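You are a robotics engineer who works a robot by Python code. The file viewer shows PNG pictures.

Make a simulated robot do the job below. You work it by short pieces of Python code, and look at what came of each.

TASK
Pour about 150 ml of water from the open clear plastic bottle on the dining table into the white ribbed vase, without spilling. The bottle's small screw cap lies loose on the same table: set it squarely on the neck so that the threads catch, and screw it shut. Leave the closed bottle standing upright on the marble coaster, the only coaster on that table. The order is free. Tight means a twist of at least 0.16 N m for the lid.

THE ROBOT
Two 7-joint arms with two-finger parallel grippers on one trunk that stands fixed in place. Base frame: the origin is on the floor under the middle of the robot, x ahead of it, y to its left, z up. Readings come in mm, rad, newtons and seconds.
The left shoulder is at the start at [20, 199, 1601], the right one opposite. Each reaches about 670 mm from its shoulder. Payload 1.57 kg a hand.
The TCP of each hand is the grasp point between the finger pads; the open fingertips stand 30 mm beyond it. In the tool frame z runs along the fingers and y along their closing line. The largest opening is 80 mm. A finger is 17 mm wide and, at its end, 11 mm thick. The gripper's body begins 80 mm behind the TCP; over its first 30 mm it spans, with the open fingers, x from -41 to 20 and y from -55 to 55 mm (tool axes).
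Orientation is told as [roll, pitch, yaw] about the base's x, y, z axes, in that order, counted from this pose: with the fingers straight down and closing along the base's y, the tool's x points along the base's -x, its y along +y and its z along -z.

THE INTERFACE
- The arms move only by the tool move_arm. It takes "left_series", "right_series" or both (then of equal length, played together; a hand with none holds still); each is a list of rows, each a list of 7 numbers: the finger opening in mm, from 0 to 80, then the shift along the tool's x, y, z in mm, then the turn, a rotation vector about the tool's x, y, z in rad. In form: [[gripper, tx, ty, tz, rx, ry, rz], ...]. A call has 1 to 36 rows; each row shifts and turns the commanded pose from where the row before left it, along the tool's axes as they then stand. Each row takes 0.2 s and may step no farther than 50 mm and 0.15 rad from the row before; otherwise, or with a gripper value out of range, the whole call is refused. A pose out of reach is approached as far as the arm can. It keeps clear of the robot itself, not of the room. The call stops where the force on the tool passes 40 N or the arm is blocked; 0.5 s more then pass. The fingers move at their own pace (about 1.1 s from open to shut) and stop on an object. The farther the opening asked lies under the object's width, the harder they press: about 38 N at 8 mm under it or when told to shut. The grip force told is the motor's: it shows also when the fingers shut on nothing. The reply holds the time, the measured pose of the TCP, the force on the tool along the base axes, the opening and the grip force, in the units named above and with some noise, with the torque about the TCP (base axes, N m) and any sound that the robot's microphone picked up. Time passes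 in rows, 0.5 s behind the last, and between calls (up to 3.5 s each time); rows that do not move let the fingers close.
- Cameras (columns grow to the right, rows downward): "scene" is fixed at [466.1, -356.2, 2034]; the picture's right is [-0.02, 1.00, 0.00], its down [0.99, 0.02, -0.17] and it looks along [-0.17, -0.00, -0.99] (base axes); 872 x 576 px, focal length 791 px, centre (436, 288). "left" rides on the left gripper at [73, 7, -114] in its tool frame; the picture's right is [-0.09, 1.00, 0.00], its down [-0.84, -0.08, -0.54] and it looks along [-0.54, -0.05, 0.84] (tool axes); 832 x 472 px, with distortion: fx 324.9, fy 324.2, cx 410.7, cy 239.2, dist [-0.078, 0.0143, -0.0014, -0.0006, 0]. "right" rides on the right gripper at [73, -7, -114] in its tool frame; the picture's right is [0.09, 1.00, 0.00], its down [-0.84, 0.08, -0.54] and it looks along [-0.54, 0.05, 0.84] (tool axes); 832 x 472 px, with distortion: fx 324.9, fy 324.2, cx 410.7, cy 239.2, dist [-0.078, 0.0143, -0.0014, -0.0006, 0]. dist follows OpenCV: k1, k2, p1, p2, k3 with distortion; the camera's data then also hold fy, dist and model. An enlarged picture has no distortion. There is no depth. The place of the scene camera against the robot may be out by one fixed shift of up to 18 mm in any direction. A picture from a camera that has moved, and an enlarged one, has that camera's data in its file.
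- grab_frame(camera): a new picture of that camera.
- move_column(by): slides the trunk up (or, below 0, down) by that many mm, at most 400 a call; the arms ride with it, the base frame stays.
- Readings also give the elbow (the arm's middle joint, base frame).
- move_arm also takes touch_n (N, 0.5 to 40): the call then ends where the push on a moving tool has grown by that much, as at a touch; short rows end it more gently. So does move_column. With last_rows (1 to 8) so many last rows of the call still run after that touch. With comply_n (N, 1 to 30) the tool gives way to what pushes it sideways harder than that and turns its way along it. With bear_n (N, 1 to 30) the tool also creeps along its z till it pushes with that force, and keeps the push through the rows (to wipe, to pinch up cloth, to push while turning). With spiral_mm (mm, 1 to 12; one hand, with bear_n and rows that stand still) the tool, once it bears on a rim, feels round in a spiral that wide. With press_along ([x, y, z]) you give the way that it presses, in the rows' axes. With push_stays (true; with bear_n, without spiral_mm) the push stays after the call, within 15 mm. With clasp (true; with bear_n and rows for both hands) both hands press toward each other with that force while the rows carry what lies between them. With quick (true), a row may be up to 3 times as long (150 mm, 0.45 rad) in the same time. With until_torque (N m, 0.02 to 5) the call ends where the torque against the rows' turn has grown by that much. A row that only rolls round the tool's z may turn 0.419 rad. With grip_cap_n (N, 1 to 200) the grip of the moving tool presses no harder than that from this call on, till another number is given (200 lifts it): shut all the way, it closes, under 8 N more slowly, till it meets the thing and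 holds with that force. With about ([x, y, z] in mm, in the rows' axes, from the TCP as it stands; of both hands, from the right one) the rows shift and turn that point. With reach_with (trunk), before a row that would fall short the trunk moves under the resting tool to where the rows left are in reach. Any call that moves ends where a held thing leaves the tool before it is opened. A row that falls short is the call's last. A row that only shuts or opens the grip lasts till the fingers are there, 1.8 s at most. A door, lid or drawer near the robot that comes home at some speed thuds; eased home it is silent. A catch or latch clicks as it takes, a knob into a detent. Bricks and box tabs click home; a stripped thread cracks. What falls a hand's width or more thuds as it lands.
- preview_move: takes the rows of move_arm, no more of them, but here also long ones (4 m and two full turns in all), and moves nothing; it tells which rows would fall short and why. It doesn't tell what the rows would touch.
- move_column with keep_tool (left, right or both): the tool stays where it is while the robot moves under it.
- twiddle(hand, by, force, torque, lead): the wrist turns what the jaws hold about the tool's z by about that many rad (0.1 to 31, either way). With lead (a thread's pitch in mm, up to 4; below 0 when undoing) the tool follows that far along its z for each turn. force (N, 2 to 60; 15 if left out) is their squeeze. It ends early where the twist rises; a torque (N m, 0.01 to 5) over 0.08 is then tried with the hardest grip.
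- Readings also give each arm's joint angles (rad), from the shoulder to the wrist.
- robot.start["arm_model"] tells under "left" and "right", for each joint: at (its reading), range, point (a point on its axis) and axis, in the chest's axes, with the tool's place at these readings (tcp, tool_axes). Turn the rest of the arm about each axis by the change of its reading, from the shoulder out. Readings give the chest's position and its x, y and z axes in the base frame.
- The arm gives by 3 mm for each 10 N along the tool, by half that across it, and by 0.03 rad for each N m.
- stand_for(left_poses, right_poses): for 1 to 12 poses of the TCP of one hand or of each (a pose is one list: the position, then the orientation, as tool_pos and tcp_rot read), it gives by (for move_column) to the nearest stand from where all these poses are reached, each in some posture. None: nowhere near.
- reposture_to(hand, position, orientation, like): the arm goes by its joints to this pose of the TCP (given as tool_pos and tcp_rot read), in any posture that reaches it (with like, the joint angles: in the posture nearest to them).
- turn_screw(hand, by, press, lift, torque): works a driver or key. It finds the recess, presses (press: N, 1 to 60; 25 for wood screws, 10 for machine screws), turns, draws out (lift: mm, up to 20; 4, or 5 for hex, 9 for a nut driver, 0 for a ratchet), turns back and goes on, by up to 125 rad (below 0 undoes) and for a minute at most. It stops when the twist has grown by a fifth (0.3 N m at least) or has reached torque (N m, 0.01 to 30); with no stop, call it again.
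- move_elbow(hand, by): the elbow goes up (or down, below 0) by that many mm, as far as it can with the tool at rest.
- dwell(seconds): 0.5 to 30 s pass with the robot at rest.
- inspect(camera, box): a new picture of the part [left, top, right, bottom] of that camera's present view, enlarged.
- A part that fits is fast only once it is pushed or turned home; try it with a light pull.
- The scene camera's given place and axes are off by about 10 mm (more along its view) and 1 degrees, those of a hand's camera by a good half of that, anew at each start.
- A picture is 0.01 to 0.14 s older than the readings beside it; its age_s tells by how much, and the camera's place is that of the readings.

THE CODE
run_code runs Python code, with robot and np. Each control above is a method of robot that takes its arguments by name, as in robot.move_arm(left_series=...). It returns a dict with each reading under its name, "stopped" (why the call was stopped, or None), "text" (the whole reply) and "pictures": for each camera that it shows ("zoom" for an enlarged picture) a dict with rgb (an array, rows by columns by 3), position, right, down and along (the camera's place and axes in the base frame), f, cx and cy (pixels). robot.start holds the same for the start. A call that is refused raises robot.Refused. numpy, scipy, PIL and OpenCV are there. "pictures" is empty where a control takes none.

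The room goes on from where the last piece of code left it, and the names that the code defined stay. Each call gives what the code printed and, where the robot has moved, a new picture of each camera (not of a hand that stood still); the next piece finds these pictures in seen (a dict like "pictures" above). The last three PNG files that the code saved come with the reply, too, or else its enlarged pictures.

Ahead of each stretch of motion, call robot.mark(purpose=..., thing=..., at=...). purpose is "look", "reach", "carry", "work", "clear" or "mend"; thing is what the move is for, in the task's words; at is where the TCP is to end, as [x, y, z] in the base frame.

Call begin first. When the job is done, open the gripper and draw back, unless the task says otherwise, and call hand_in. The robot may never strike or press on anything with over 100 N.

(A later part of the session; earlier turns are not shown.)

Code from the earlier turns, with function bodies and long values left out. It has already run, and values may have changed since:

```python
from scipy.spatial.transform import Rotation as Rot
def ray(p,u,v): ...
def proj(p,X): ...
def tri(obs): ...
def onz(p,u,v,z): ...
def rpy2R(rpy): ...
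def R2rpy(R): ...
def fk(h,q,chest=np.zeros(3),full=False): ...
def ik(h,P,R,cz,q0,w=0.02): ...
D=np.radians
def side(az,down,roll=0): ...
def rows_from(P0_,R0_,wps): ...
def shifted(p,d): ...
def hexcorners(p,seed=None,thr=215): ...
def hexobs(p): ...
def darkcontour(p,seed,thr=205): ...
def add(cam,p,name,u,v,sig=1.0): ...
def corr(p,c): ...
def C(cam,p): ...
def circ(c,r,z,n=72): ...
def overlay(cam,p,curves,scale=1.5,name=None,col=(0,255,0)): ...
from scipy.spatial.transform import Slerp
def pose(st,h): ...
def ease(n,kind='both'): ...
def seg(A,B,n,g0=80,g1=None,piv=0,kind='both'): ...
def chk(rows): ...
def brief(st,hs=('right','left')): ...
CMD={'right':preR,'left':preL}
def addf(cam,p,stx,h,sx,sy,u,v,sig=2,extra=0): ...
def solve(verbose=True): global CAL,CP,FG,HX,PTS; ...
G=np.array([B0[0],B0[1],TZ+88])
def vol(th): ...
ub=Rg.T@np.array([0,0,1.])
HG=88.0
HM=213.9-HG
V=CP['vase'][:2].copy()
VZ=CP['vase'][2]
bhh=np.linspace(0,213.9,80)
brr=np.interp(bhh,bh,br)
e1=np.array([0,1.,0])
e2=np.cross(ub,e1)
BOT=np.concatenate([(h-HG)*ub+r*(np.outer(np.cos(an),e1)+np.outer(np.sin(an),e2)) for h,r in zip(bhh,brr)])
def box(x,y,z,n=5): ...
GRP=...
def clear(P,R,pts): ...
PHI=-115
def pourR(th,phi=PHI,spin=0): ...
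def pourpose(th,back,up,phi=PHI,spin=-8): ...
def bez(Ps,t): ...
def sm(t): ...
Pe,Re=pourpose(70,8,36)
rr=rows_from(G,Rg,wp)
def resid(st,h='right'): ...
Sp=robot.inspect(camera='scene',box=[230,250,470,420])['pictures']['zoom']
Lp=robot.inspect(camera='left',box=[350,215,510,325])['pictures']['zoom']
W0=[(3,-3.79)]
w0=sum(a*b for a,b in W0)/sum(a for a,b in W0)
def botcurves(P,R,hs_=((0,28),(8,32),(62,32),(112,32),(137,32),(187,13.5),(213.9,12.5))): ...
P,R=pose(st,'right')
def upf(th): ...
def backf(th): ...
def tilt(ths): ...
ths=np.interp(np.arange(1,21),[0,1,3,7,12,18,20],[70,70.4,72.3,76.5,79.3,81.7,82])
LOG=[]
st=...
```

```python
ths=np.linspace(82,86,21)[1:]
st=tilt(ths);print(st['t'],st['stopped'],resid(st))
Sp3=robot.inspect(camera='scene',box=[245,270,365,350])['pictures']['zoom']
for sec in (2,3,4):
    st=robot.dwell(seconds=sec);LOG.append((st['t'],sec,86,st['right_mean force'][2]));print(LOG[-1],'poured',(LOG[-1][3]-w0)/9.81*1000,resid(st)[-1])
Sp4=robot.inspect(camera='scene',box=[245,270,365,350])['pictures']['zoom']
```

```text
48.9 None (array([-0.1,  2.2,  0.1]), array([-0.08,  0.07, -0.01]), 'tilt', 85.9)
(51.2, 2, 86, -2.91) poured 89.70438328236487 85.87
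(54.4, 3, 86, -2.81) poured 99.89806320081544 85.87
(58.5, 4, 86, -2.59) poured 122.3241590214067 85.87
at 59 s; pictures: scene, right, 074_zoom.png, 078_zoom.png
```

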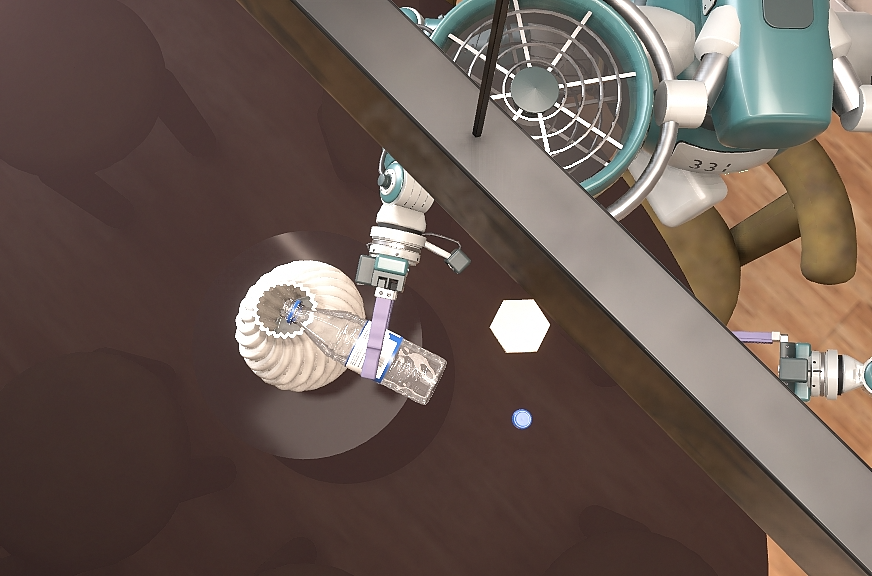

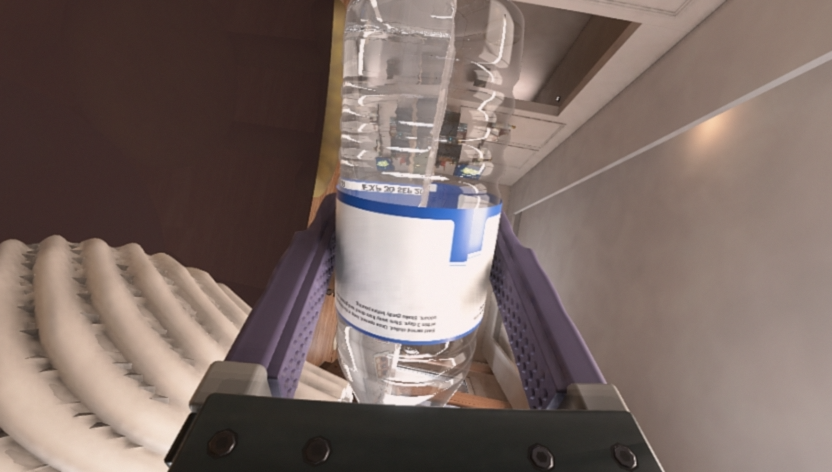

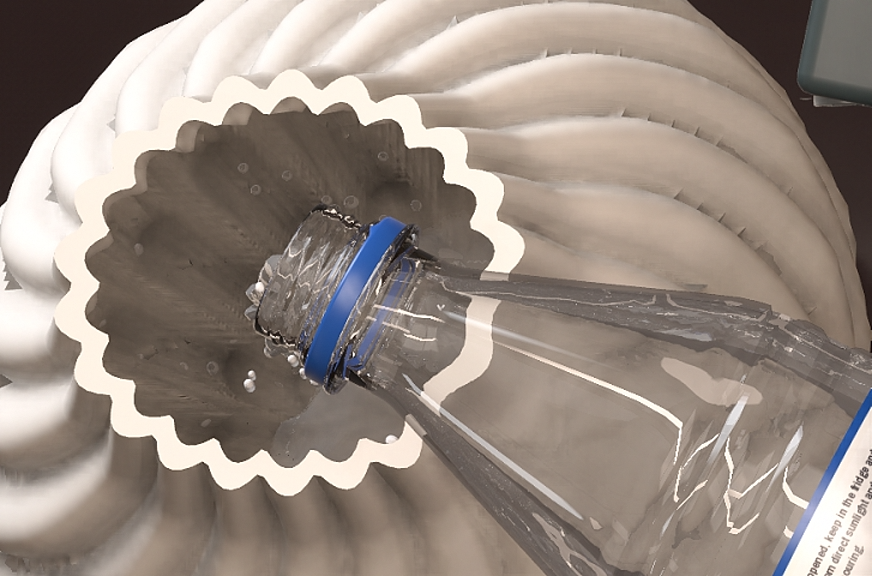

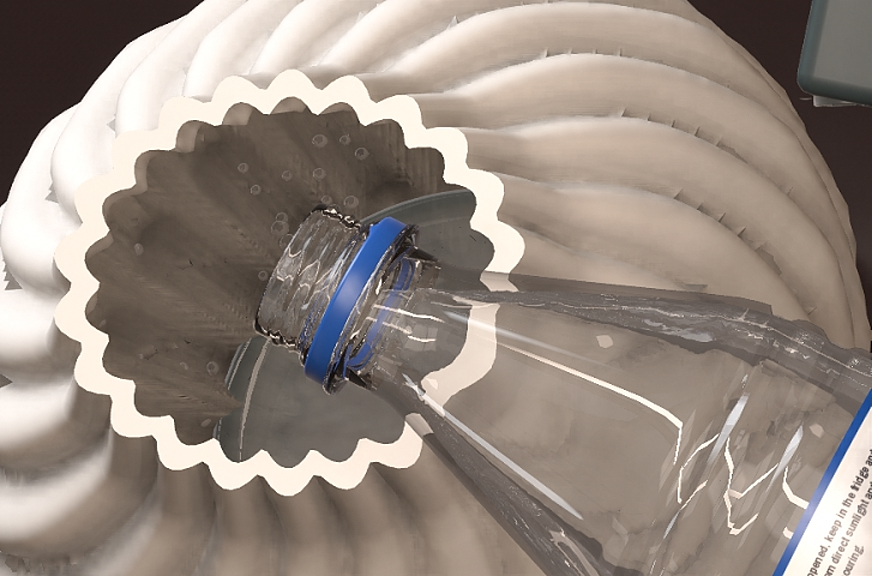

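```python
st=robot.dwell(seconds=7);LOG.append((st['t'],7,86,st['right_mean force'][2]));print(st['right_mean force'],LOG[-1],'poured',(LOG[-1][3]-w0)/9.81*1000,resid(st))
Rw=robot.inspect(camera='right',box=[300,0,560,410])['pictures']['zoom']
Sp5=robot.inspect(camera='scene',box=[245,270,465,415])['pictures']['zoom'];st5=st
```

```text
[-0.08, -0.02, -2.62] (65.5, 7, 86, -2.62) poured 119.2660550458715 (array([-0.1,  2.1,  0. ]), array([-0.06,  0.18, -0.02]), 'tilt', 85.87)
at 66 s; pictures: scene, 081_zoom.png, 082_zoom.png
```

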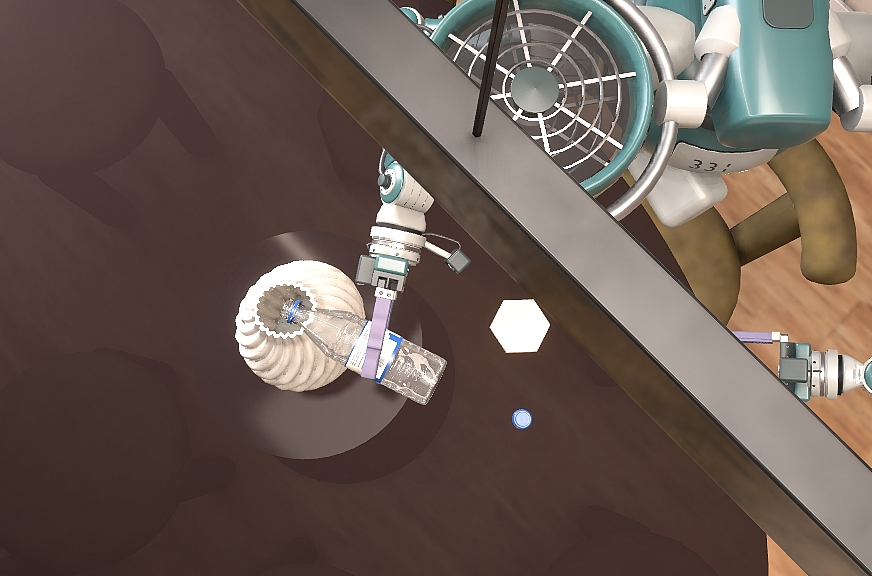

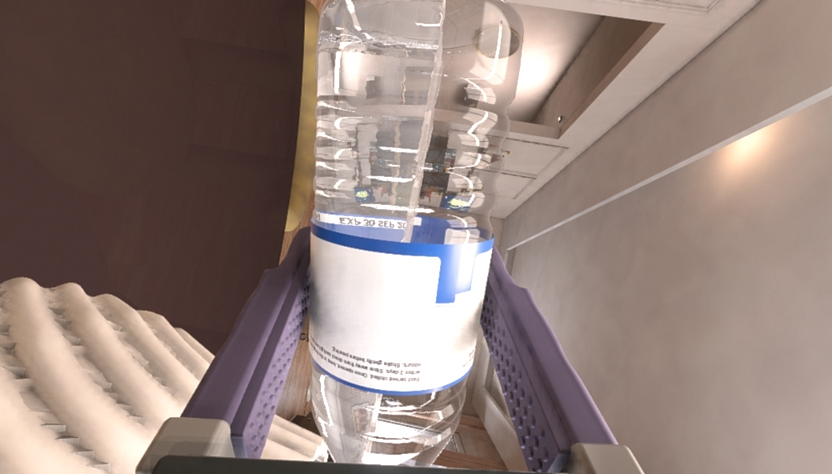

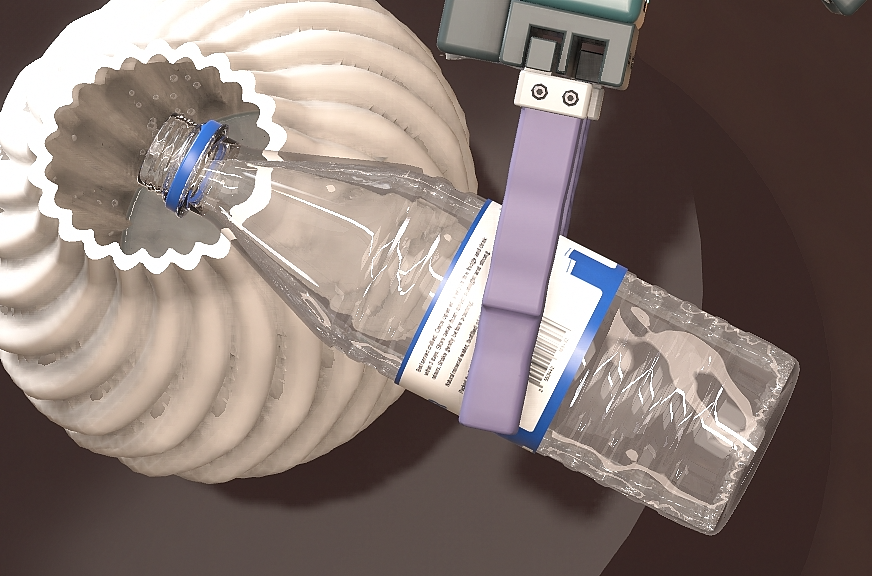

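```python
st=tilt(np.linspace(86,87.4,7)[1:]);print(st['t'],st['stopped'],resid(st))
for sec in (5,10):
    st=robot.dwell(seconds=sec);LOG.append((st['t'],sec,87.4,st['right_mean force'][2]));print(st['right_mean force'],LOG[-1],'poured',(LOG[-1][3]-w0)/9.81*1000,resid(st)[-1])
Sp6=robot.inspect(camera='scene',box=[245,270,365,350])['pictures']['zoom']
```

```text
66.9 None (array([-0.8,  1.8,  0.3]), array([-0.31, -0.05, -0.  ]), 'tilt', 87.14)
[0.03, -0.01, -2.4] (72.0, 5, 87.4, -2.4) poured 141.69215086646275 87.14
[0.0, 0.07, -2.29] (82.2, 10, 87.4, -2.29) poured 152.90519877675834 87.48
at 82 s; pictures: scene, 087_zoom.png
```

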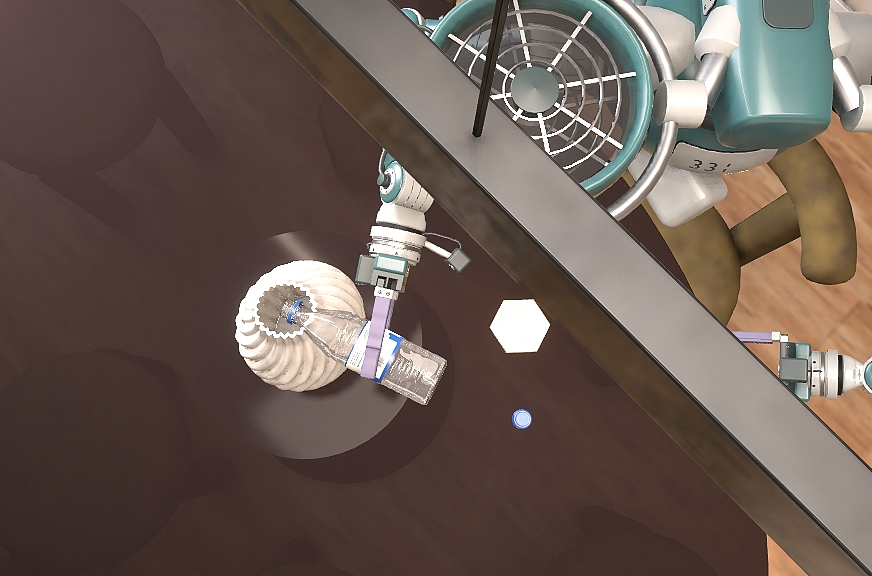

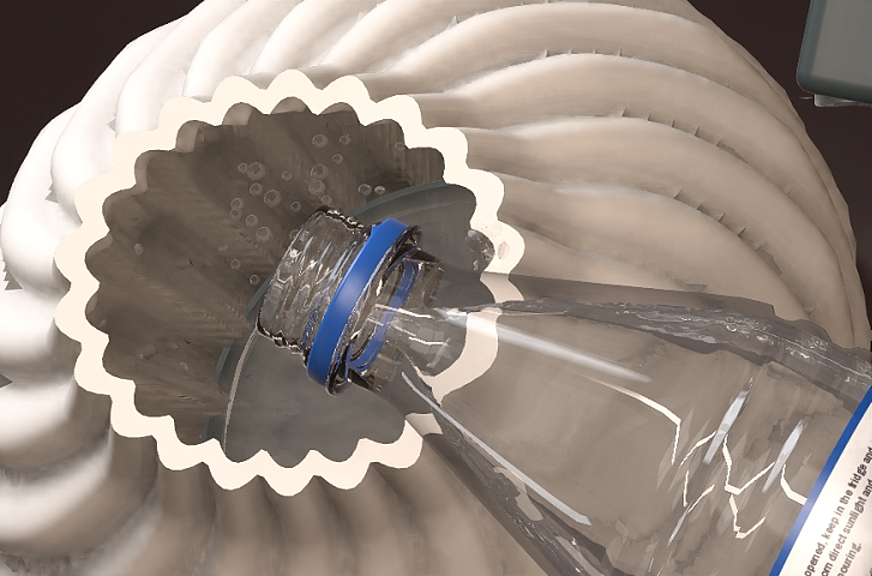

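```python
CO=HX[:2].copy();AZP=50;Rp=side(AZP,15);Pp=np.r_[CO,G[2]+7.5+7]
back=[(40,*pourpose(t,backf(t),upf(t))) for t in (86.2,83.5,80,76,72)]
Pa,Ra=back[-1][1:]
n=23;wp=list(back)
for t in np.arange(1,n+1)/n:
    sp=sm(t)*.85+.15*(1-(1-t)**2)
    th=72*(1-np.interp(t,np.linspace(0,.85,50),(lambda u:u*(1-u)**2*1.05+sm(u))(np.linspace(0,1,50))))
    yw=sm((t-.08)/.87)
    R=pourR(th,PHI+yw*(AZP-90+8-PHI),-8)[0]
    wp.append((40,bez([Pa,Pa+[35,75,25],np.r_[CO,1010],Pp],sp),R))
print(np.degrees(Rot.from_matrix(wp[-1][2]@Rp.T).magnitude()))
rr=rows_from(*CMD['right'],wp);print(chk(rr))
for g,P,R in wp: print(P.round(),(P-210*R[:,2]).round(),'top',(P+HM*R@ub).round(),round(clear(P,R,BOT)),round(clear(P,R,GRP)),round(np.degrees(np.arccos(min(1,(R@ub)[2])))))
print(robot.preview_move(right_series=rr)['text'])
```

```text
0.0
(28, 22.8, 0.131)
[ 369. -418. 1073.] [ 165. -380. 1104.] top [ 316. -532. 1081.] 12 53 86
[ 369. -418. 1068.] [ 166. -379. 1102.] top [ 316. -531. 1083.] 11 51 83
[ 369. -418. 1063.] [ 167. -377. 1101.] top [ 317. -530. 1085.] 11 49 80
[ 369. -419. 1059.] [ 167. -376. 1099.] top [ 317. -530. 1089.] 11 47 76
[ 369. -418. 1054.] [ 169. -372. 1098.] top [ 319. -527. 1093.] 13 47 72
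[ 371. -414. 1056.] [ 172. -365. 1102.] top [ 322. -520. 1103.] 21 50 68
[ 373. -408. 1057.] [ 176. -356. 1107.] top [ 325. -510. 1113.] 31 55 64
[ 375. -400. 1059.] [ 178. -347. 1111.] top [ 330. -498. 1123.] 43 61 59
[ 376. -389. 1059.] [ 179. -339. 1114.] top [ 337. -484. 1133.] 57 69 54
[ 376. -377. 1059.] [ 179. -332. 1116.] top [ 344. -468. 1141.] 71 78 50
[ 374. -363. 1058.] [ 176. -326. 1116.] top [ 350. -448. 1147.] 86 87 45
[ 371. -347. 1055.] [ 171. -321. 1115.] top [ 355. -426. 1152.] 102 97 40
[ 366. -330. 1050.] [ 165. -316. 1111.] top [ 358. -402. 1153.] 119 107 35
[ 360. -313. 1043.] [ 159. -313. 1104.] top [ 359. -376. 1152.] 137 119 30
[ 352. -295. 1034.] [ 152. -311. 1095.] top [ 357. -349. 1147.] 148 129 26
[ 343. -278. 1022.] [ 145. -310. 1083.] top [ 352. -322. 1140.] 158 136 21
[ 335. -261. 1009.] [ 140. -311. 1070.] top [ 346. -296. 1130.] 168 139 17
[ 326. -246.  994.] [ 136. -313. 1054.] top [ 337. -272. 1117.] 177 142 13
[ 318. -233.  978.] [ 134. -316. 1037.] top [ 328. -251. 1102.] 184 143 10
[ 311. -222.  961.] [ 134. -321. 1019.] top [ 319. -234. 1087.] 190 141 7
[ 305. -213.  944.] [ 137. -326. 1001.] top [ 311. -220. 1070.] 196 139 4
[ 300. -206.  927.] [ 141. -332.  983.] top [ 304. -210. 1053.] 202 136 2
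[ 297. -202.  911.] [ 147. -338.  966.] top [ 298. -203. 1037.] 206 125 1
[ 295. -199.  897.] [ 153. -344.  951.] top [ 295. -199. 1022.] 209 114 0
[ 294. -198.  884.] [ 158. -348.  938.] top [ 294. -198. 1010.] 210 105 0
[ 293. -197.  875.] [ 162. -351.  929.] top [ 293. -197. 1000.] 211 99 0
[ 293. -197.  868.] [ 163. -352.  923.] top [ 293. -197.  994.] 211 97 0
[ 293. -197.  866.] [ 163. -352.  921.] top [ 293. -197.  992.] 211 98 0
every row is in reach
at 86 s; pictures: scene
```

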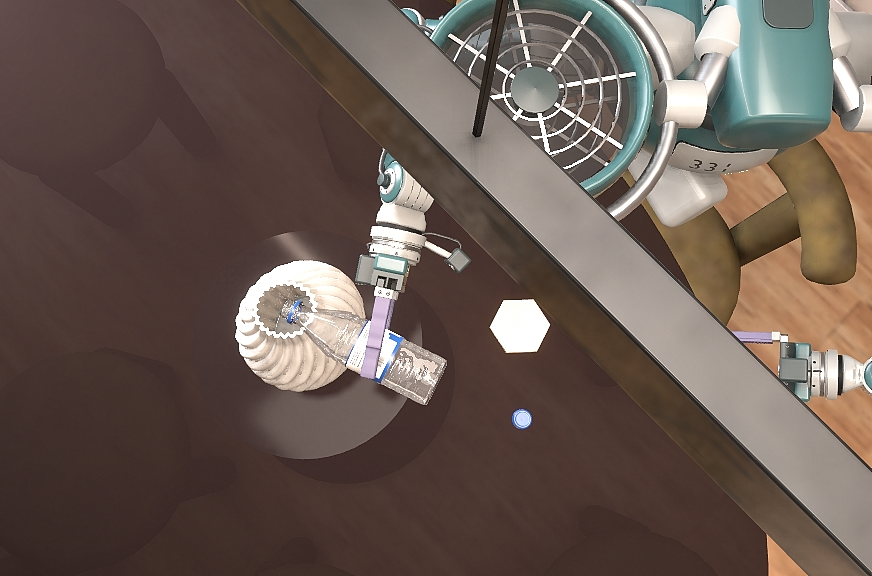

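```python
robot.mark(purpose='carry',thing='bottle, onto the marble coaster',at=[float(CO[0]),float(CO[1]),float(G[2]+7.5)])
st=robot.move_arm(right_series=rr);CMD['right']=(Pp,Rp);brief(st,('right',));print(resid(st))
Lq=robot.inspect(camera='left',box=[280,70,480,290])['pictures']['zoom']
Sq=robot.inspect(camera='scene',box=[460,270,590,370])['pictures']['zoom']
P,R=pose(st,'right')
hexc=np.array([PTS[f'h{k%6}'] for k in range(7)])
overlay('left',Lq,botcurves(P,R)+[hexc],name='o1.png');overlay('scene',Sq,botcurves(P,R)+[hexc],name='o2.png')
```

```text
t 92.4 stopped None chest [0.2, 0.5, 1187.4]
right [294.5, -196.1, 865.5] [0.004, -1.311, 0.873] F [0.6, 0.5, -2.0] T [0.02, -0.02, 0.02] w 63.3 18.9 q [-0.431, 0.93, -0.225, 1.721, -0.49, 0.592, 1.047] el [-17.8, -387.0, 1042.4]
(array([ 1.3,  0.7, -0.9]), array([ 0.13, -0.03,  0.24]), 'tilt', 0.13)
at 92 s; pictures: scene, right, o1.png, o2.png
```

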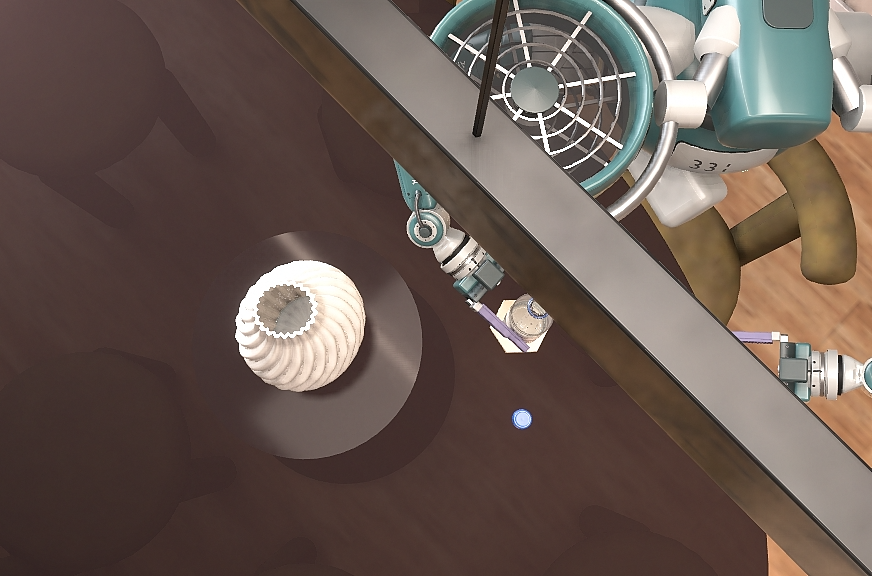

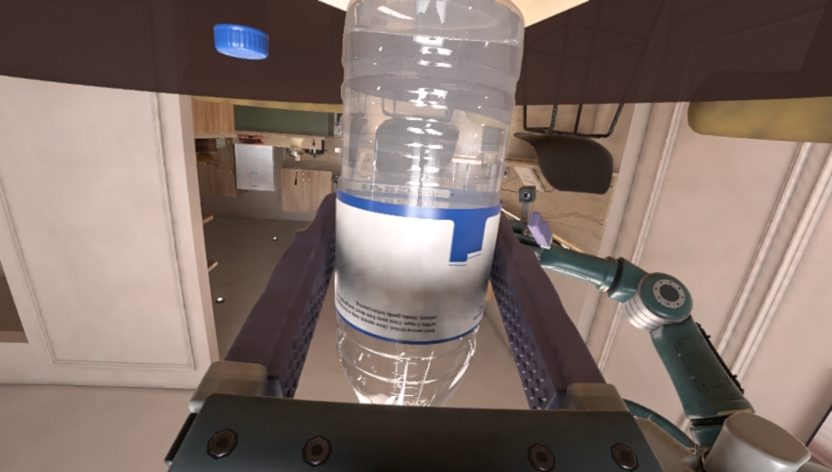

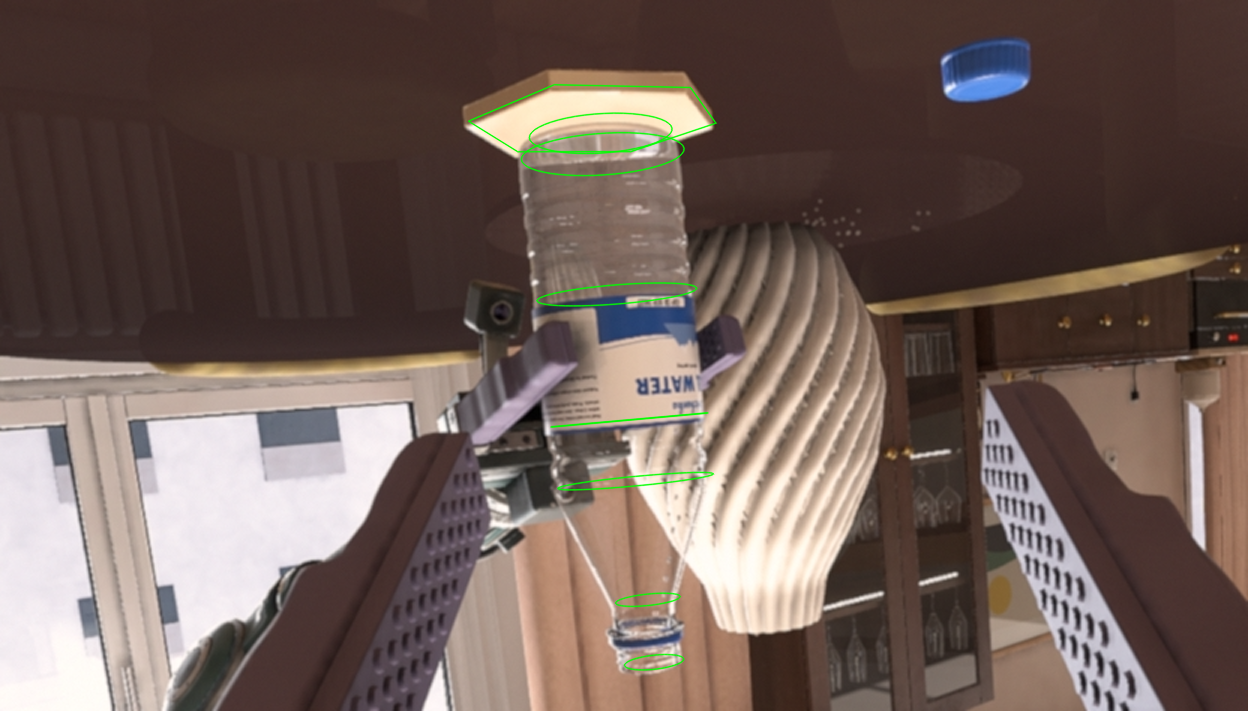

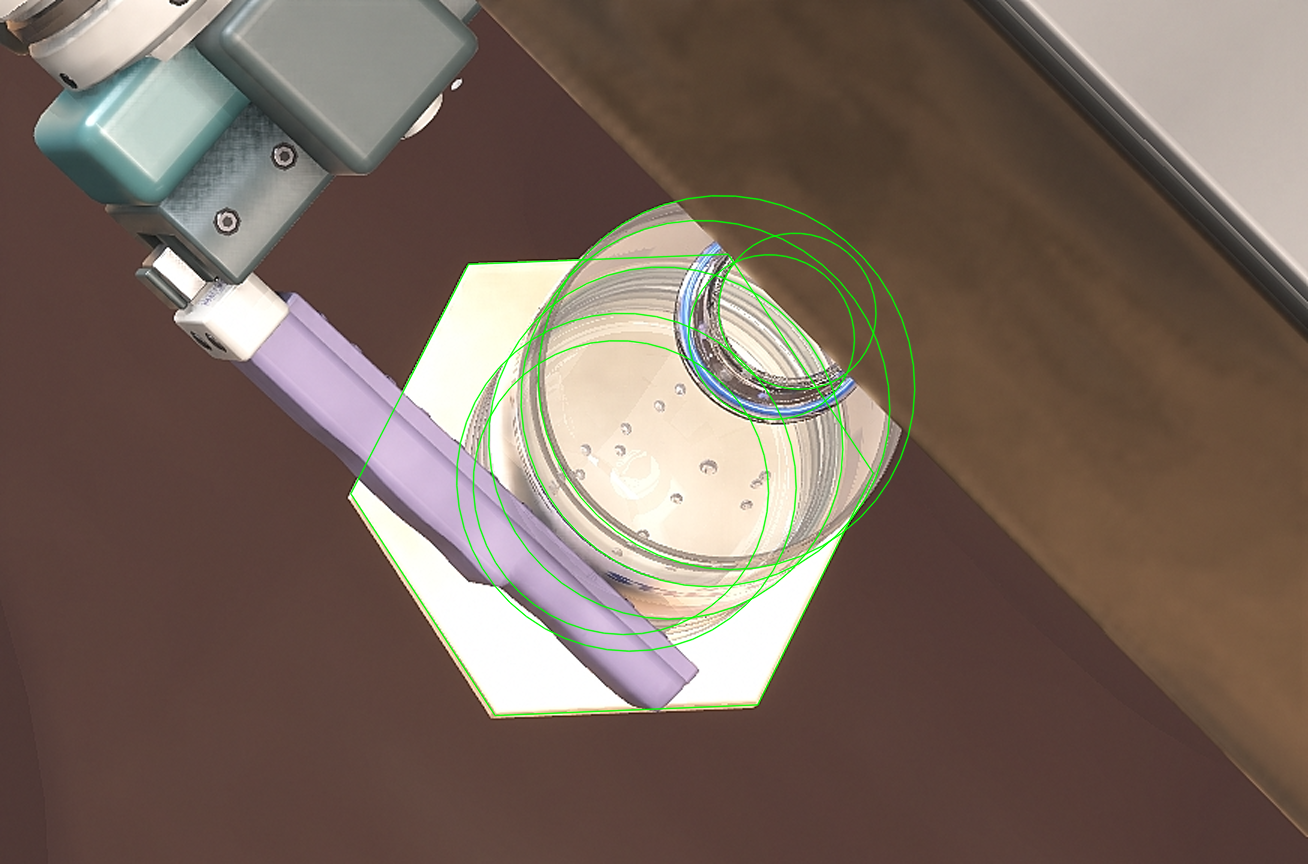

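```python
wp=[(40,np.r_[CO-[.6,.3],z],Rp) for z in (864,862,860.5,859.3,858.3,857.3,856.3)]
st=robot.move_arm(right_series=rows_from(*CMD['right'],wp),touch_n=2.5);brief(st,('right',));print(st['text'].split('\n')[0:2])
```

```text
t 94.0 stopped stopped in row 6 (right hand): the force on the tool changed by as much as was asked; the commanded pose now lies on the row's line, as far along as the tool got chest [0.3, 0.5, 1187.4]
right [292.3, -196.2, 860.1] [0.007, -1.311, 0.87] F [-0.1, 0.6, 0.5] T [-0.05, 0.01, 0.04] w 63.3 19.0 q [-0.421, 0.915, -0.236, 1.693, -0.494, 0.606, 1.035] el [-17.5, -387.4, 1040.3]
['t: 94.0', 'left_tool_pos: [367.8, 80.2, 907.2]']
at 94 s; pictures: scene, right
```

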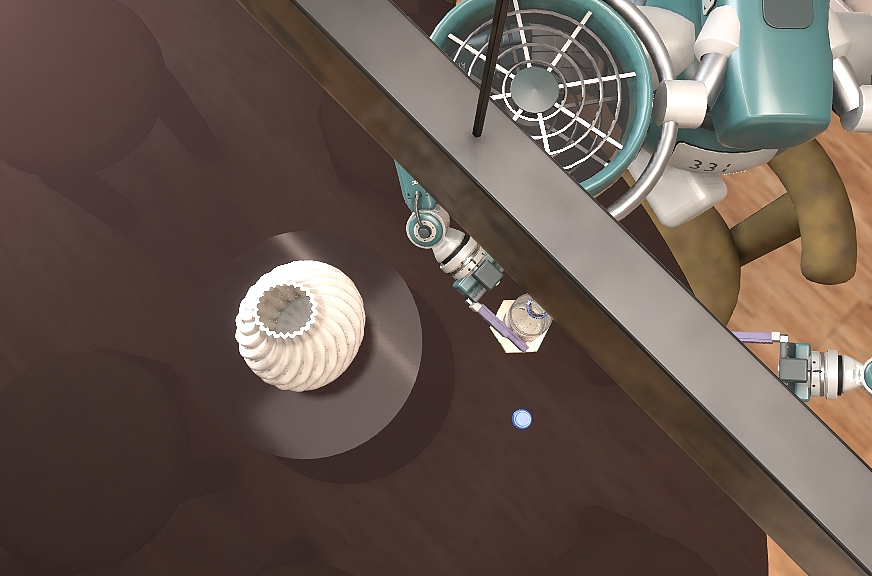

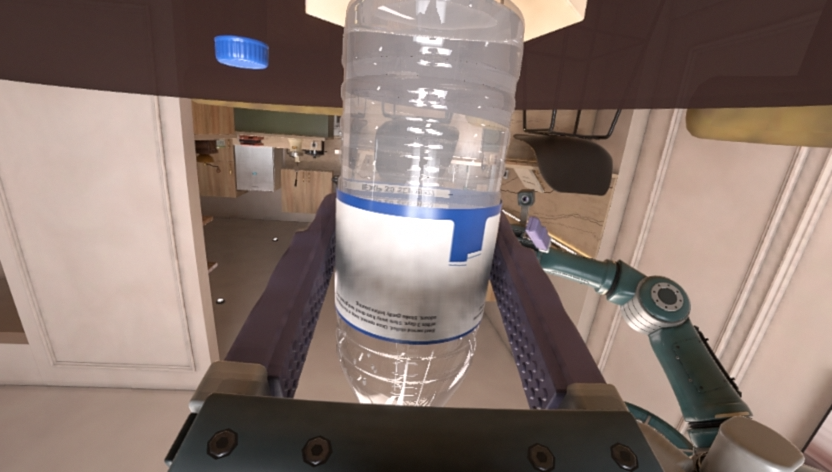

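```python
stP=st;cur=pose(st,'right');B1=cur[0][:2].copy();BZ=772.2
def clearB(X):
    rz=np.c_[np.linalg.norm(X[:,:2]-B1,axis=1),X[:,2]];pr=np.r_[np.c_[brr,bhh+BZ],np.c_[np.linspace(0,13,5),np.full(5,BZ+214)]]
    return float(np.linalg.norm(rz[:,None]-pr[None],axis=2).min())
def grp(g):
    return [np.concatenate([box((-8.5,8.5),(-g/2-13,-g/2),(-80,30),8),box((-8.5,8.5),(g/2,g/2+13),(-80,30),8)]),
     np.concatenate([box((-41,20),(-55,55),(-110,-80)),box((-35,35),(-35,35),(-240,-110),7),box((55,95),(-27,13),(-135,-95))])]
def forearm(W,cz,sw):
    S=np.array([20,-199,cz]);d=np.linalg.norm(W-S);u=(W-S)/d;a=(240.7**2-222.4**2+d*d)/(2*d);h=np.sqrt(max(240.7**2-a*a,0))
    dn=np.array([0,0,-1.])+u*u[2];dn/=np.linalg.norm(dn);out=np.cross(u,dn);out*=-np.sign(out[1])
    E=S+a*u+h*(np.cos(D(sw))*dn+np.sin(D(sw))*out)
    return np.r_[np.linspace(S,E,12),np.linspace(E,W,15)]
CAP=PTS['cap'].copy();YC=50;Rc_=rpy2R([0,0,D(YC)]);Ph=np.r_[CAP[:2],850]
Pw=cur[0]-70*Rp[:,2]
wp=[(80,cur[0],cur[1])]+[(80,cur[0]-d*Rp[:,2],Rp) for d in (5,17,35,54)]
Ww=Pw-210*Rp[:,2];Wh=Ph-210*Rc_[:,2];sl=Slerp([0,1],Rot.from_matrix([Rp,Rc_]));n=19
for t in np.arange(0,n+1)/n:
    sp=sm(t)*.6+.4*(1-(1-t)**2)
    R=sl(min(1,sm(t/.72)*.7+.3*min(1,t/.72))).as_matrix();W=bez([Ww,Ww+[0,-20,75],[400,-400,1130],Wh],sp)
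    wp.append((80-28*sm((t-.05)/.5),W+210*R[:,2],R))
rr=rows_from(*cur,wp);print(chk(rr))
for g,P,R in wp:
    W=P-210*R[:,2];a_,b_=grp(g)
    print(round(g),P.round(),W.round(),'bottle: fingers',round(clearB(P+a_@R.T)),'body',round(clearB(P+b_@R.T)),'arm',[round(clearB(forearm(W,1187,sw))-40) for sw in (0,45,80)],'vase',round(clear(P,R,GRP)))
for z in (830,810,797.5): print(z,[round(clearB(forearm(np.r_[CAP[:2],z+210],1182,sw))-40) for sw in (0,45,80)])
print(robot.preview_move(right_series=rr)['text'])
print(robot.preview_move(right_series=rows_from(*cur,wp+[(52,np.r_[CAP[:2],797],Rc_)]))['text'])
```

```text
(25, 25.6, 0.129)
80 [ 292. -196.  860.] [ 163. -352.  914.] bottle: fingers 8 body 37 arm [130, 131, 131] vase 97
80 [ 289. -200.  861.] [ 159. -355.  916.] bottle: fingers 8 body 41 arm [134, 136, 136] vase 98
80 [ 282. -209.  864.] [ 151. -364.  919.] bottle: fingers 8 body 53 arm [144, 148, 148] vase 99
80 [ 271. -222.  869.] [ 140. -377.  924.] bottle: fingers 8 body 71 arm [157, 165, 165] vase 98
80 [ 259. -236.  874.] [ 128. -392.  928.] bottle: fingers 13 body 90 arm [169, 184, 184] vase 99
80 [ 249. -248.  878.] [ 118. -403.  933.] bottle: fingers 22 body 106 arm [177, 200, 200] vase 96
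80 [ 249. -252.  880.] [ 120. -406.  943.] bottle: fingers 22 body 108 arm [177, 202, 202] vase 92
79 [ 252. -258.  879.] [ 126. -408.  956.] bottle: fingers 20 body 108 arm [176, 202, 202] vase 86
77 [ 258. -265.  877.] [ 137. -409.  970.] bottle: fingers 17 body 104 arm [173, 199, 199] vase 78
73 [ 268. -273.  874.] [ 154. -409.  986.] bottle: fingers 13 body 97 arm [168, 195, 195] vase 69
69 [ 280. -282.  870.] [ 175. -407. 1003.] bottle: fingers 13 body 88 arm [160, 187, 187] vase 61
65 [ 295. -291.  868.] [ 201. -402. 1020.] bottle: fingers 16 body 76 arm [149, 174, 174] vase 46
60 [ 311. -299.  866.] [ 231. -395. 1035.] bottle: fingers 25 body 66 arm [134, 160, 160] vase 32
57 [ 328. -306.  866.] [ 263. -384. 1050.] bottle: fingers 37 body 58 arm [116, 148, 148] vase 24
54 [ 345. -310.  867.] [ 295. -370. 1062.] bottle: fingers 50 body 56 arm [97, 136, 138] vase 22
52 [ 362. -311.  869.] [ 326. -354. 1071.] bottle: fingers 60 body 58 arm [79, 124, 130] vase 27
52 [ 377. -307.  870.] [ 354. -334. 1077.] bottle: fingers 66 body 62 arm [63, 111, 125] vase 40
52 [ 391. -298.  871.] [ 379. -312. 1080.] bottle: fingers 70 body 66 arm [49, 98, 118] vase 59
52 [ 403. -285.  871.] [ 400. -289. 1081.] bottle: fingers 71 body 66 arm [38, 84, 109] vase 81
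52 [ 416. -266.  868.] [ 416. -266. 1078.] bottle: fingers 70 body 63 arm [31, 72, 99] vase 105
52 [ 428. -243.  864.] [ 428. -243. 1074.] bottle: fingers 72 body 62 arm [28, 61, 89] vase 128
52 [ 436. -224.  859.] [ 436. -224. 1069.] bottle: fingers 77 body 64 arm [27, 54, 80] vase 148
52 [ 441. -208.  855.] [ 441. -208. 1065.] bottle: fingers 82 body 67 arm [29, 49, 74] vase 163
52 [ 444. -198.  851.] [ 444. -198. 1061.] bottle: fingers 85 body 70 arm [31, 46, 70] vase 172
52 [ 444. -194.  850.] [ 444. -194. 1060.] bottle: fingers 87 body 71 arm [31, 46, 69] vase 175
830 [21, 34, 54]
810 [16, 25, 40]
797.5 [15, 21, 31]
right hand would fall short: row 15, 16, 17, 18, 19, 20, 21, 22, 23, 24 (row 15: the arm would meet the robot's body; short by 18.0 mm and 0.122 rad; another posture of the arm reaches the last pose; with reach_with the robot looks for a place from which the rows are in reach)
right hand would fall short: row 15, 16, 17, 18, 19, 20, 21, 22, 23, 24, 25, 26 (row 15: the arm would meet the robot's body; short by 18.0 mm and 0.122 rad; another posture of the arm reaches the last pose; with reach_with the robot looks for a place from which the rows are in reach)
at 94 s; pictures: scene
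```

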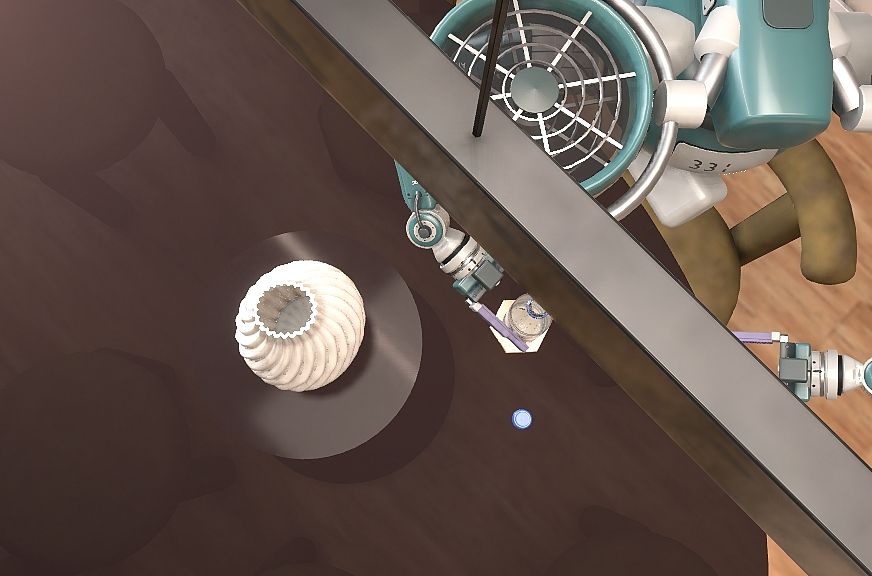

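```python
def swing(YC,c2,pe,zh=850,n=19,c1=(0,-20,75)):
    Rc_=rpy2R([0,0,D(YC)]);Ph=np.r_[CAP[:2],zh]
    wp=[(80,cur[0],cur[1])]+[(80,cur[0]-d*Rp[:,2],Rp) for d in (5,17,35,54)]
    Wh=Ph-210*Rc_[:,2]
    for t in np.arange(0,n+1)/n:
        sp=sm(t)*.6+.4*(1-(1-t)**2);k=min(1,sm(t/pe)*.7+.3*min(1,t/pe));ky=sm(t/.7)
        R=side(AZP+(YC-AZP)*ky,15+75*k);W=bez([Ww,Ww+np.array(c1),c2,Wh],sp)
        wp.append((80-28*sm((t-.05)/.5),W+210*R[:,2],R))
    return wp
def evalp(wp):
    m=np.array([[clearB(P+grp(g)[0]@R.T),clearB(P+grp(g)[1]@R.T),clearB(forearm(P-210*R[:,2],1187,30))-40,clear(P,R,GRP),(P+GRP@R.T)[:,2].min()-765] for g,P,R in wp[5:]])
    return m.min(0).round()
for YC,c2,pe,zh in [(20,[400,-390,1090],.9,845),(20,[420,-380,1060],1,840),(0,[400,-380,1080],.9,845),(35,[420,-390,1070],1,840),(20,[380,-380,1060],.8,840)]:
    w=swing(YC,c2,pe,zh);r_=rows_from(*cur,w+[(52,np.r_[CAP[:2],797],w[-1][2])])
    print(YC,c2,pe,chk(r_[:-1]),evalp(w),robot.preview_move(right_series=r_)['text'])
```

```text
20 [400, -390, 1090] 0.9 (25, 25.5, 0.117) [ 0. 38. 35. 35. 46.] every row is in reach
20 [420, -380, 1060] 1 (25, 28.7, 0.107) [ 0. 36. 33. 36. 45.] every row is in reach
0 [400, -380, 1080] 0.9 (25, 28.9, 0.141) [ 2. 31. 35. 31. 46.] right hand would fall short: row 19, 20, 21, 22, 23, 25 (row 19: joint 5, 7 at its end (1 is at the shoulder); short by 17.0 mm and 0.07 rad; another posture of the arm reaches the last pose; with reach_with the robot looks for a place from which the rows are in reach)
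35 [420, -390, 1070] 1 (25, 26.7, 0.096) [ 0. 53. 34. 32. 45.] every row is in reach
20 [380, -380, 1060] 0.8 (25, 22.9, 0.13) [ 3. 36. 31. 39. 45.] every row is in reach
at 94 s; pictures: scene
```

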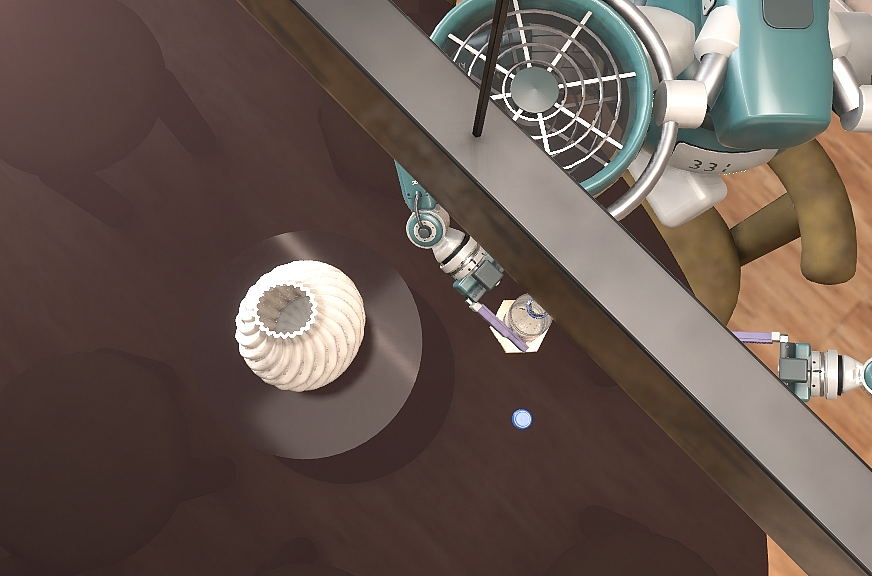

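```python
def swing(YC,c1,c2,pe,zh=845,n=19):
    Rc_=rpy2R([0,0,D(YC)]);Ph=np.r_[CAP[:2],zh]
    wp=[(80,cur[0],cur[1])]+[(80,cur[0]-d*Rp[:,2],Rp) for d in (5,17,35,54)]
    for t in np.arange(0,n+1)/n:
        sp=sm(t)*.5+.5*(1-(1-t)**2);k=min(1,sm(t/pe)*.7+.3*min(1,t/pe));ky=sm(t/.7)
        R=side(AZP+(YC-AZP)*ky,15+75*k)
        wp.append((80-28*sm((t-.0)/.4),bez([Pw,c1,c2,Ph],sp),R))
    return wp
for YC,c1,c2,pe in [(20,[225,-310,890],[430,-320,860],.9),(30,[225,-310,890],[430,-320,860],.9),(25,[225,-300,885],[430,-330,855],1)]:
    w=swing(YC,c1,c2,pe);Rc_=w[-1][2]
    print(YC,chk(rows_from(*cur,w)),evalp(w))
    for up in (70,110):
        more=[(52,np.r_[CAP[:2],797],Rc_),(30,np.r_[CAP[:2]-[40,0],1020-up],Rc_),(30,np.r_[B1,1035-up],Rc_),(30,np.r_[B1,1005-up],Rc_),(30,np.r_[B1,1005-up],rpy2R([0,0,D(YC-90)]))]
        print('  up',up,robot.preview_move(right_series=rows_from(*cur,w+more))['text'])
curL=pose(st,'left')
for up in (70,110):
  for az,dn,z in [(-65,20,862),(-60,25,865),(-70,30,865)]:
    RLg=side(az,dn);PLg=np.r_[B1,z-up]
    print(up,az,dn,robot.preview_move(left_series=rows_from(*curL,[(80,PLg-90*RLg[:,2],RLg),(80,PLg,RLg)]))['text'])
```

```text
20 (25, 21.4, 0.117) [11. 28. 32. 61. 46.]
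  up 70 right hand would fall short: row 27, 28, 29, 30 (row 27: joint 6, 7 at its end (1 is at the shoulder); short by 47.0 mm and 0.0 rad; another posture of the arm reaches the last pose; with reach_with the robot looks for a place from which the rows are in reach)
  up 110 right hand would fall short: row 27, 28, 29, 30 (row 27: joint 5, 6, 7 at its end (1 is at the shoulder); short by 15.0 mm and 0.0 rad; another posture of the arm reaches the last pose; with reach_with the robot looks for a place from which the rows are in reach)
30 (25, 21.4, 0.109) [13. 34. 33. 55. 46.]
  up 70 right hand would fall short: row 15, 16, 17, 18, 19, 20, 21, 22, 23, 24, 25, 26, 27, 28, 29, 30 (row 15: the arm would meet the robot's body; short by 17.0 mm and 0.087 rad; another posture of the arm reaches the last pose; with reach_with the robot looks for a place from which the rows are in reach)
  up 110 right hand would fall short: row 15, 16, 17, 18, 19, 20, 21, 22, 23, 24, 25, 26, 27, 28, 29, 30 (row 15: the arm would meet the robot's body; short by 17.0 mm and 0.087 rad; another posture of the arm reaches the last pose; with reach_with the robot looks for a place from which the rows are in reach)
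25 (25, 21.2, 0.103) [10. 29. 28. 55. 46.]
  up 70 right hand would fall short: row 27, 28, 29, 30 (row 27: joint 6, 7 at its end (1 is at the shoulder); short by 40.0 mm and 0.0 rad; another posture of the arm reaches the last pose; with reach_with the robot looks for a place from which the rows are in reach)
  up 110 right hand would fall short: row 27, 28, 29, 30 (row 27: joint 6, 7 at its end (1 is at the shoulder); short by 8.0 mm and 0.0 rad; another posture of the arm reaches the last pose; with reach_with the robot looks for a place from which the rows are in reach)
70 -65 20 every row is in reach
70 -60 25 every row is in reach
70 -70 30 every row is in reach
110 -65 20 left hand would fall short: row 2 (row 2: the arm would meet the robot's body; short by 25.0 mm and 0.0 rad; the last pose is in reach with the trunk moved by -50.0 mm; with reach_with the robot looks for a place from which the rows are in reach)
110 -60 25 every row is in reach
110 -70 30 every row is in reach
at 94 s; pictures: scene
```

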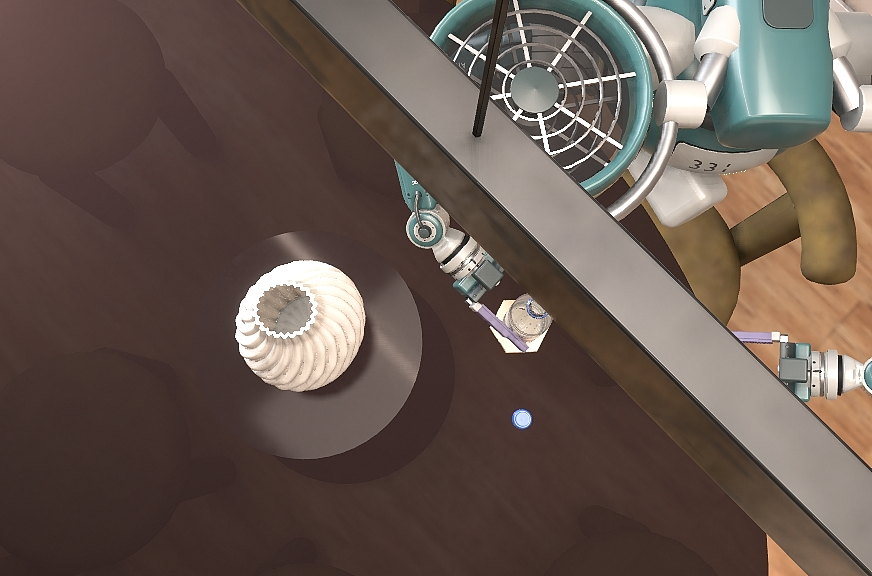

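```python
w=swing(20,[222,-318,890],[430,-322,860],.9);Rc_=w[-1][2];print(evalp(w),chk(rows_from(*cur,w)))
Y=lambda y: rpy2R([0,0,D(y)])
for up in (80,110):
  for y in (70,110,150):
    more=[(52,np.r_[CAP[:2],797],Rc_),(30,np.r_[CAP[:2]-[15,0],880],Y(20+(y-20)*.5)),(30,np.r_[CAP[:2]-[60,0],1030-up],Y(y)),(30,np.r_[B1,1030-up],Y(y)),(30,np.r_[B1,1005-up],Y(y)),(30,np.r_[B1,1005-up],Y(y-45)),(30,np.r_[B1,1005-up],Y(y-90))]
    print('up',up,y,robot.preview_move(right_series=rows_from(*cur,w+more))['text'])
```

```text
[16. 29. 32. 58. 46.] (25, 21.6, 0.117)
up 80 70 right hand would fall short: row 31, 32 (row 31: joint 6, 7 at its end (1 is at the shoulder); short by 1.0 mm and 0.628 rad; another posture of the arm reaches the last pose; with reach_with the robot looks for a place from which the rows are in reach)
up 80 110 right hand would fall short: row 32 (row 32: joint 6, 7 at its end (1 is at the shoulder); short by 1.0 mm and 0.716 rad; another posture of the arm reaches the last pose; with reach_with the robot looks for a place from which the rows are in reach)
up 80 150 every row is in reach
up 110 70 right hand would fall short: row 31, 32 (row 31: joint 6, 7 at its end (1 is at the shoulder); short by 1.0 mm and 0.506 rad; another posture of the arm reaches the last pose; with reach_with the robot looks for a place from which the rows are in reach)
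up 110 110 right hand would fall short: row 32 (row 32: joint 6, 7 at its end (1 is at the shoulder); short by 2.0 mm and 0.593 rad; another posture of the arm reaches the last pose; with reach_with the robot looks for a place from which the rows are in reach)
up 110 150 every row is in reach
at 94 s; pictures: scene
```

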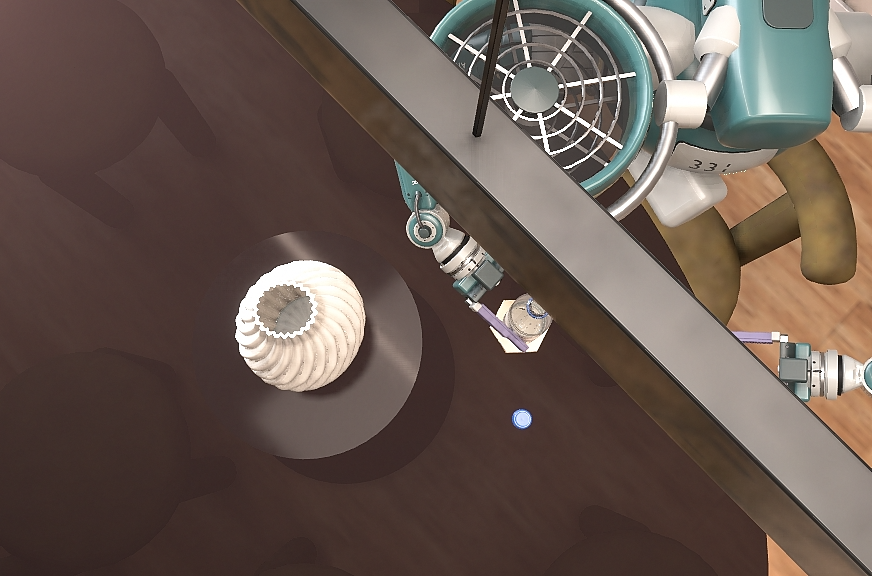

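```python
robot.mark(purpose='clear',thing='bottle on the marble coaster',at=[float(x) for x in cur[0]])
st=robot.move_arm(right_series=[[80,0,0,0,0,0,0]]);brief(st,('right',))
assert st['right_width']>78
cur2=pose(st,'right')
robot.mark(purpose='reach',thing='screw cap',at=[float(CAP[0]),float(CAP[1]),797.5])
rr=rows_from(*cur,w[1:])
st=robot.move_arm(right_series=rr,grip_cap_n=200);brief(st,('right',));CMD['right']=w[-1][1:];print(resid(st)[:2])
```

```text
t 94.8 stopped None chest [0.3, 0.5, 1187.4]
right [292.3, -196.2, 860.1] [0.004, -1.308, 0.871] F [0.4, 0.3, -0.6] T [-0.03, -0.02, 0.02] w 80.0 0.1 q [-0.421, 0.915, -0.236, 1.695, -0.494, 0.606, 1.035] el [-17.5, -387.4, 1040.3]
t 101.2 stopped None chest [0.3, 0.5, 1188.1]
right [445.2, -195.7, 846.0] [-0.001, -0.002, 0.348] F [0.6, 0.3, -0.5] T [-0.03, 0.01, 0.02] w 51.9 0.2 q [0.93, 0.183, -0.497, 0.805, -2.642, 1.632, 3.007] el [224.4, -228.6, 1064.1]
(array([ 0.8, -1.8,  1. ]), array([-0.01, -0.13, -0.06]))
at 101 s; pictures: scene, right
```

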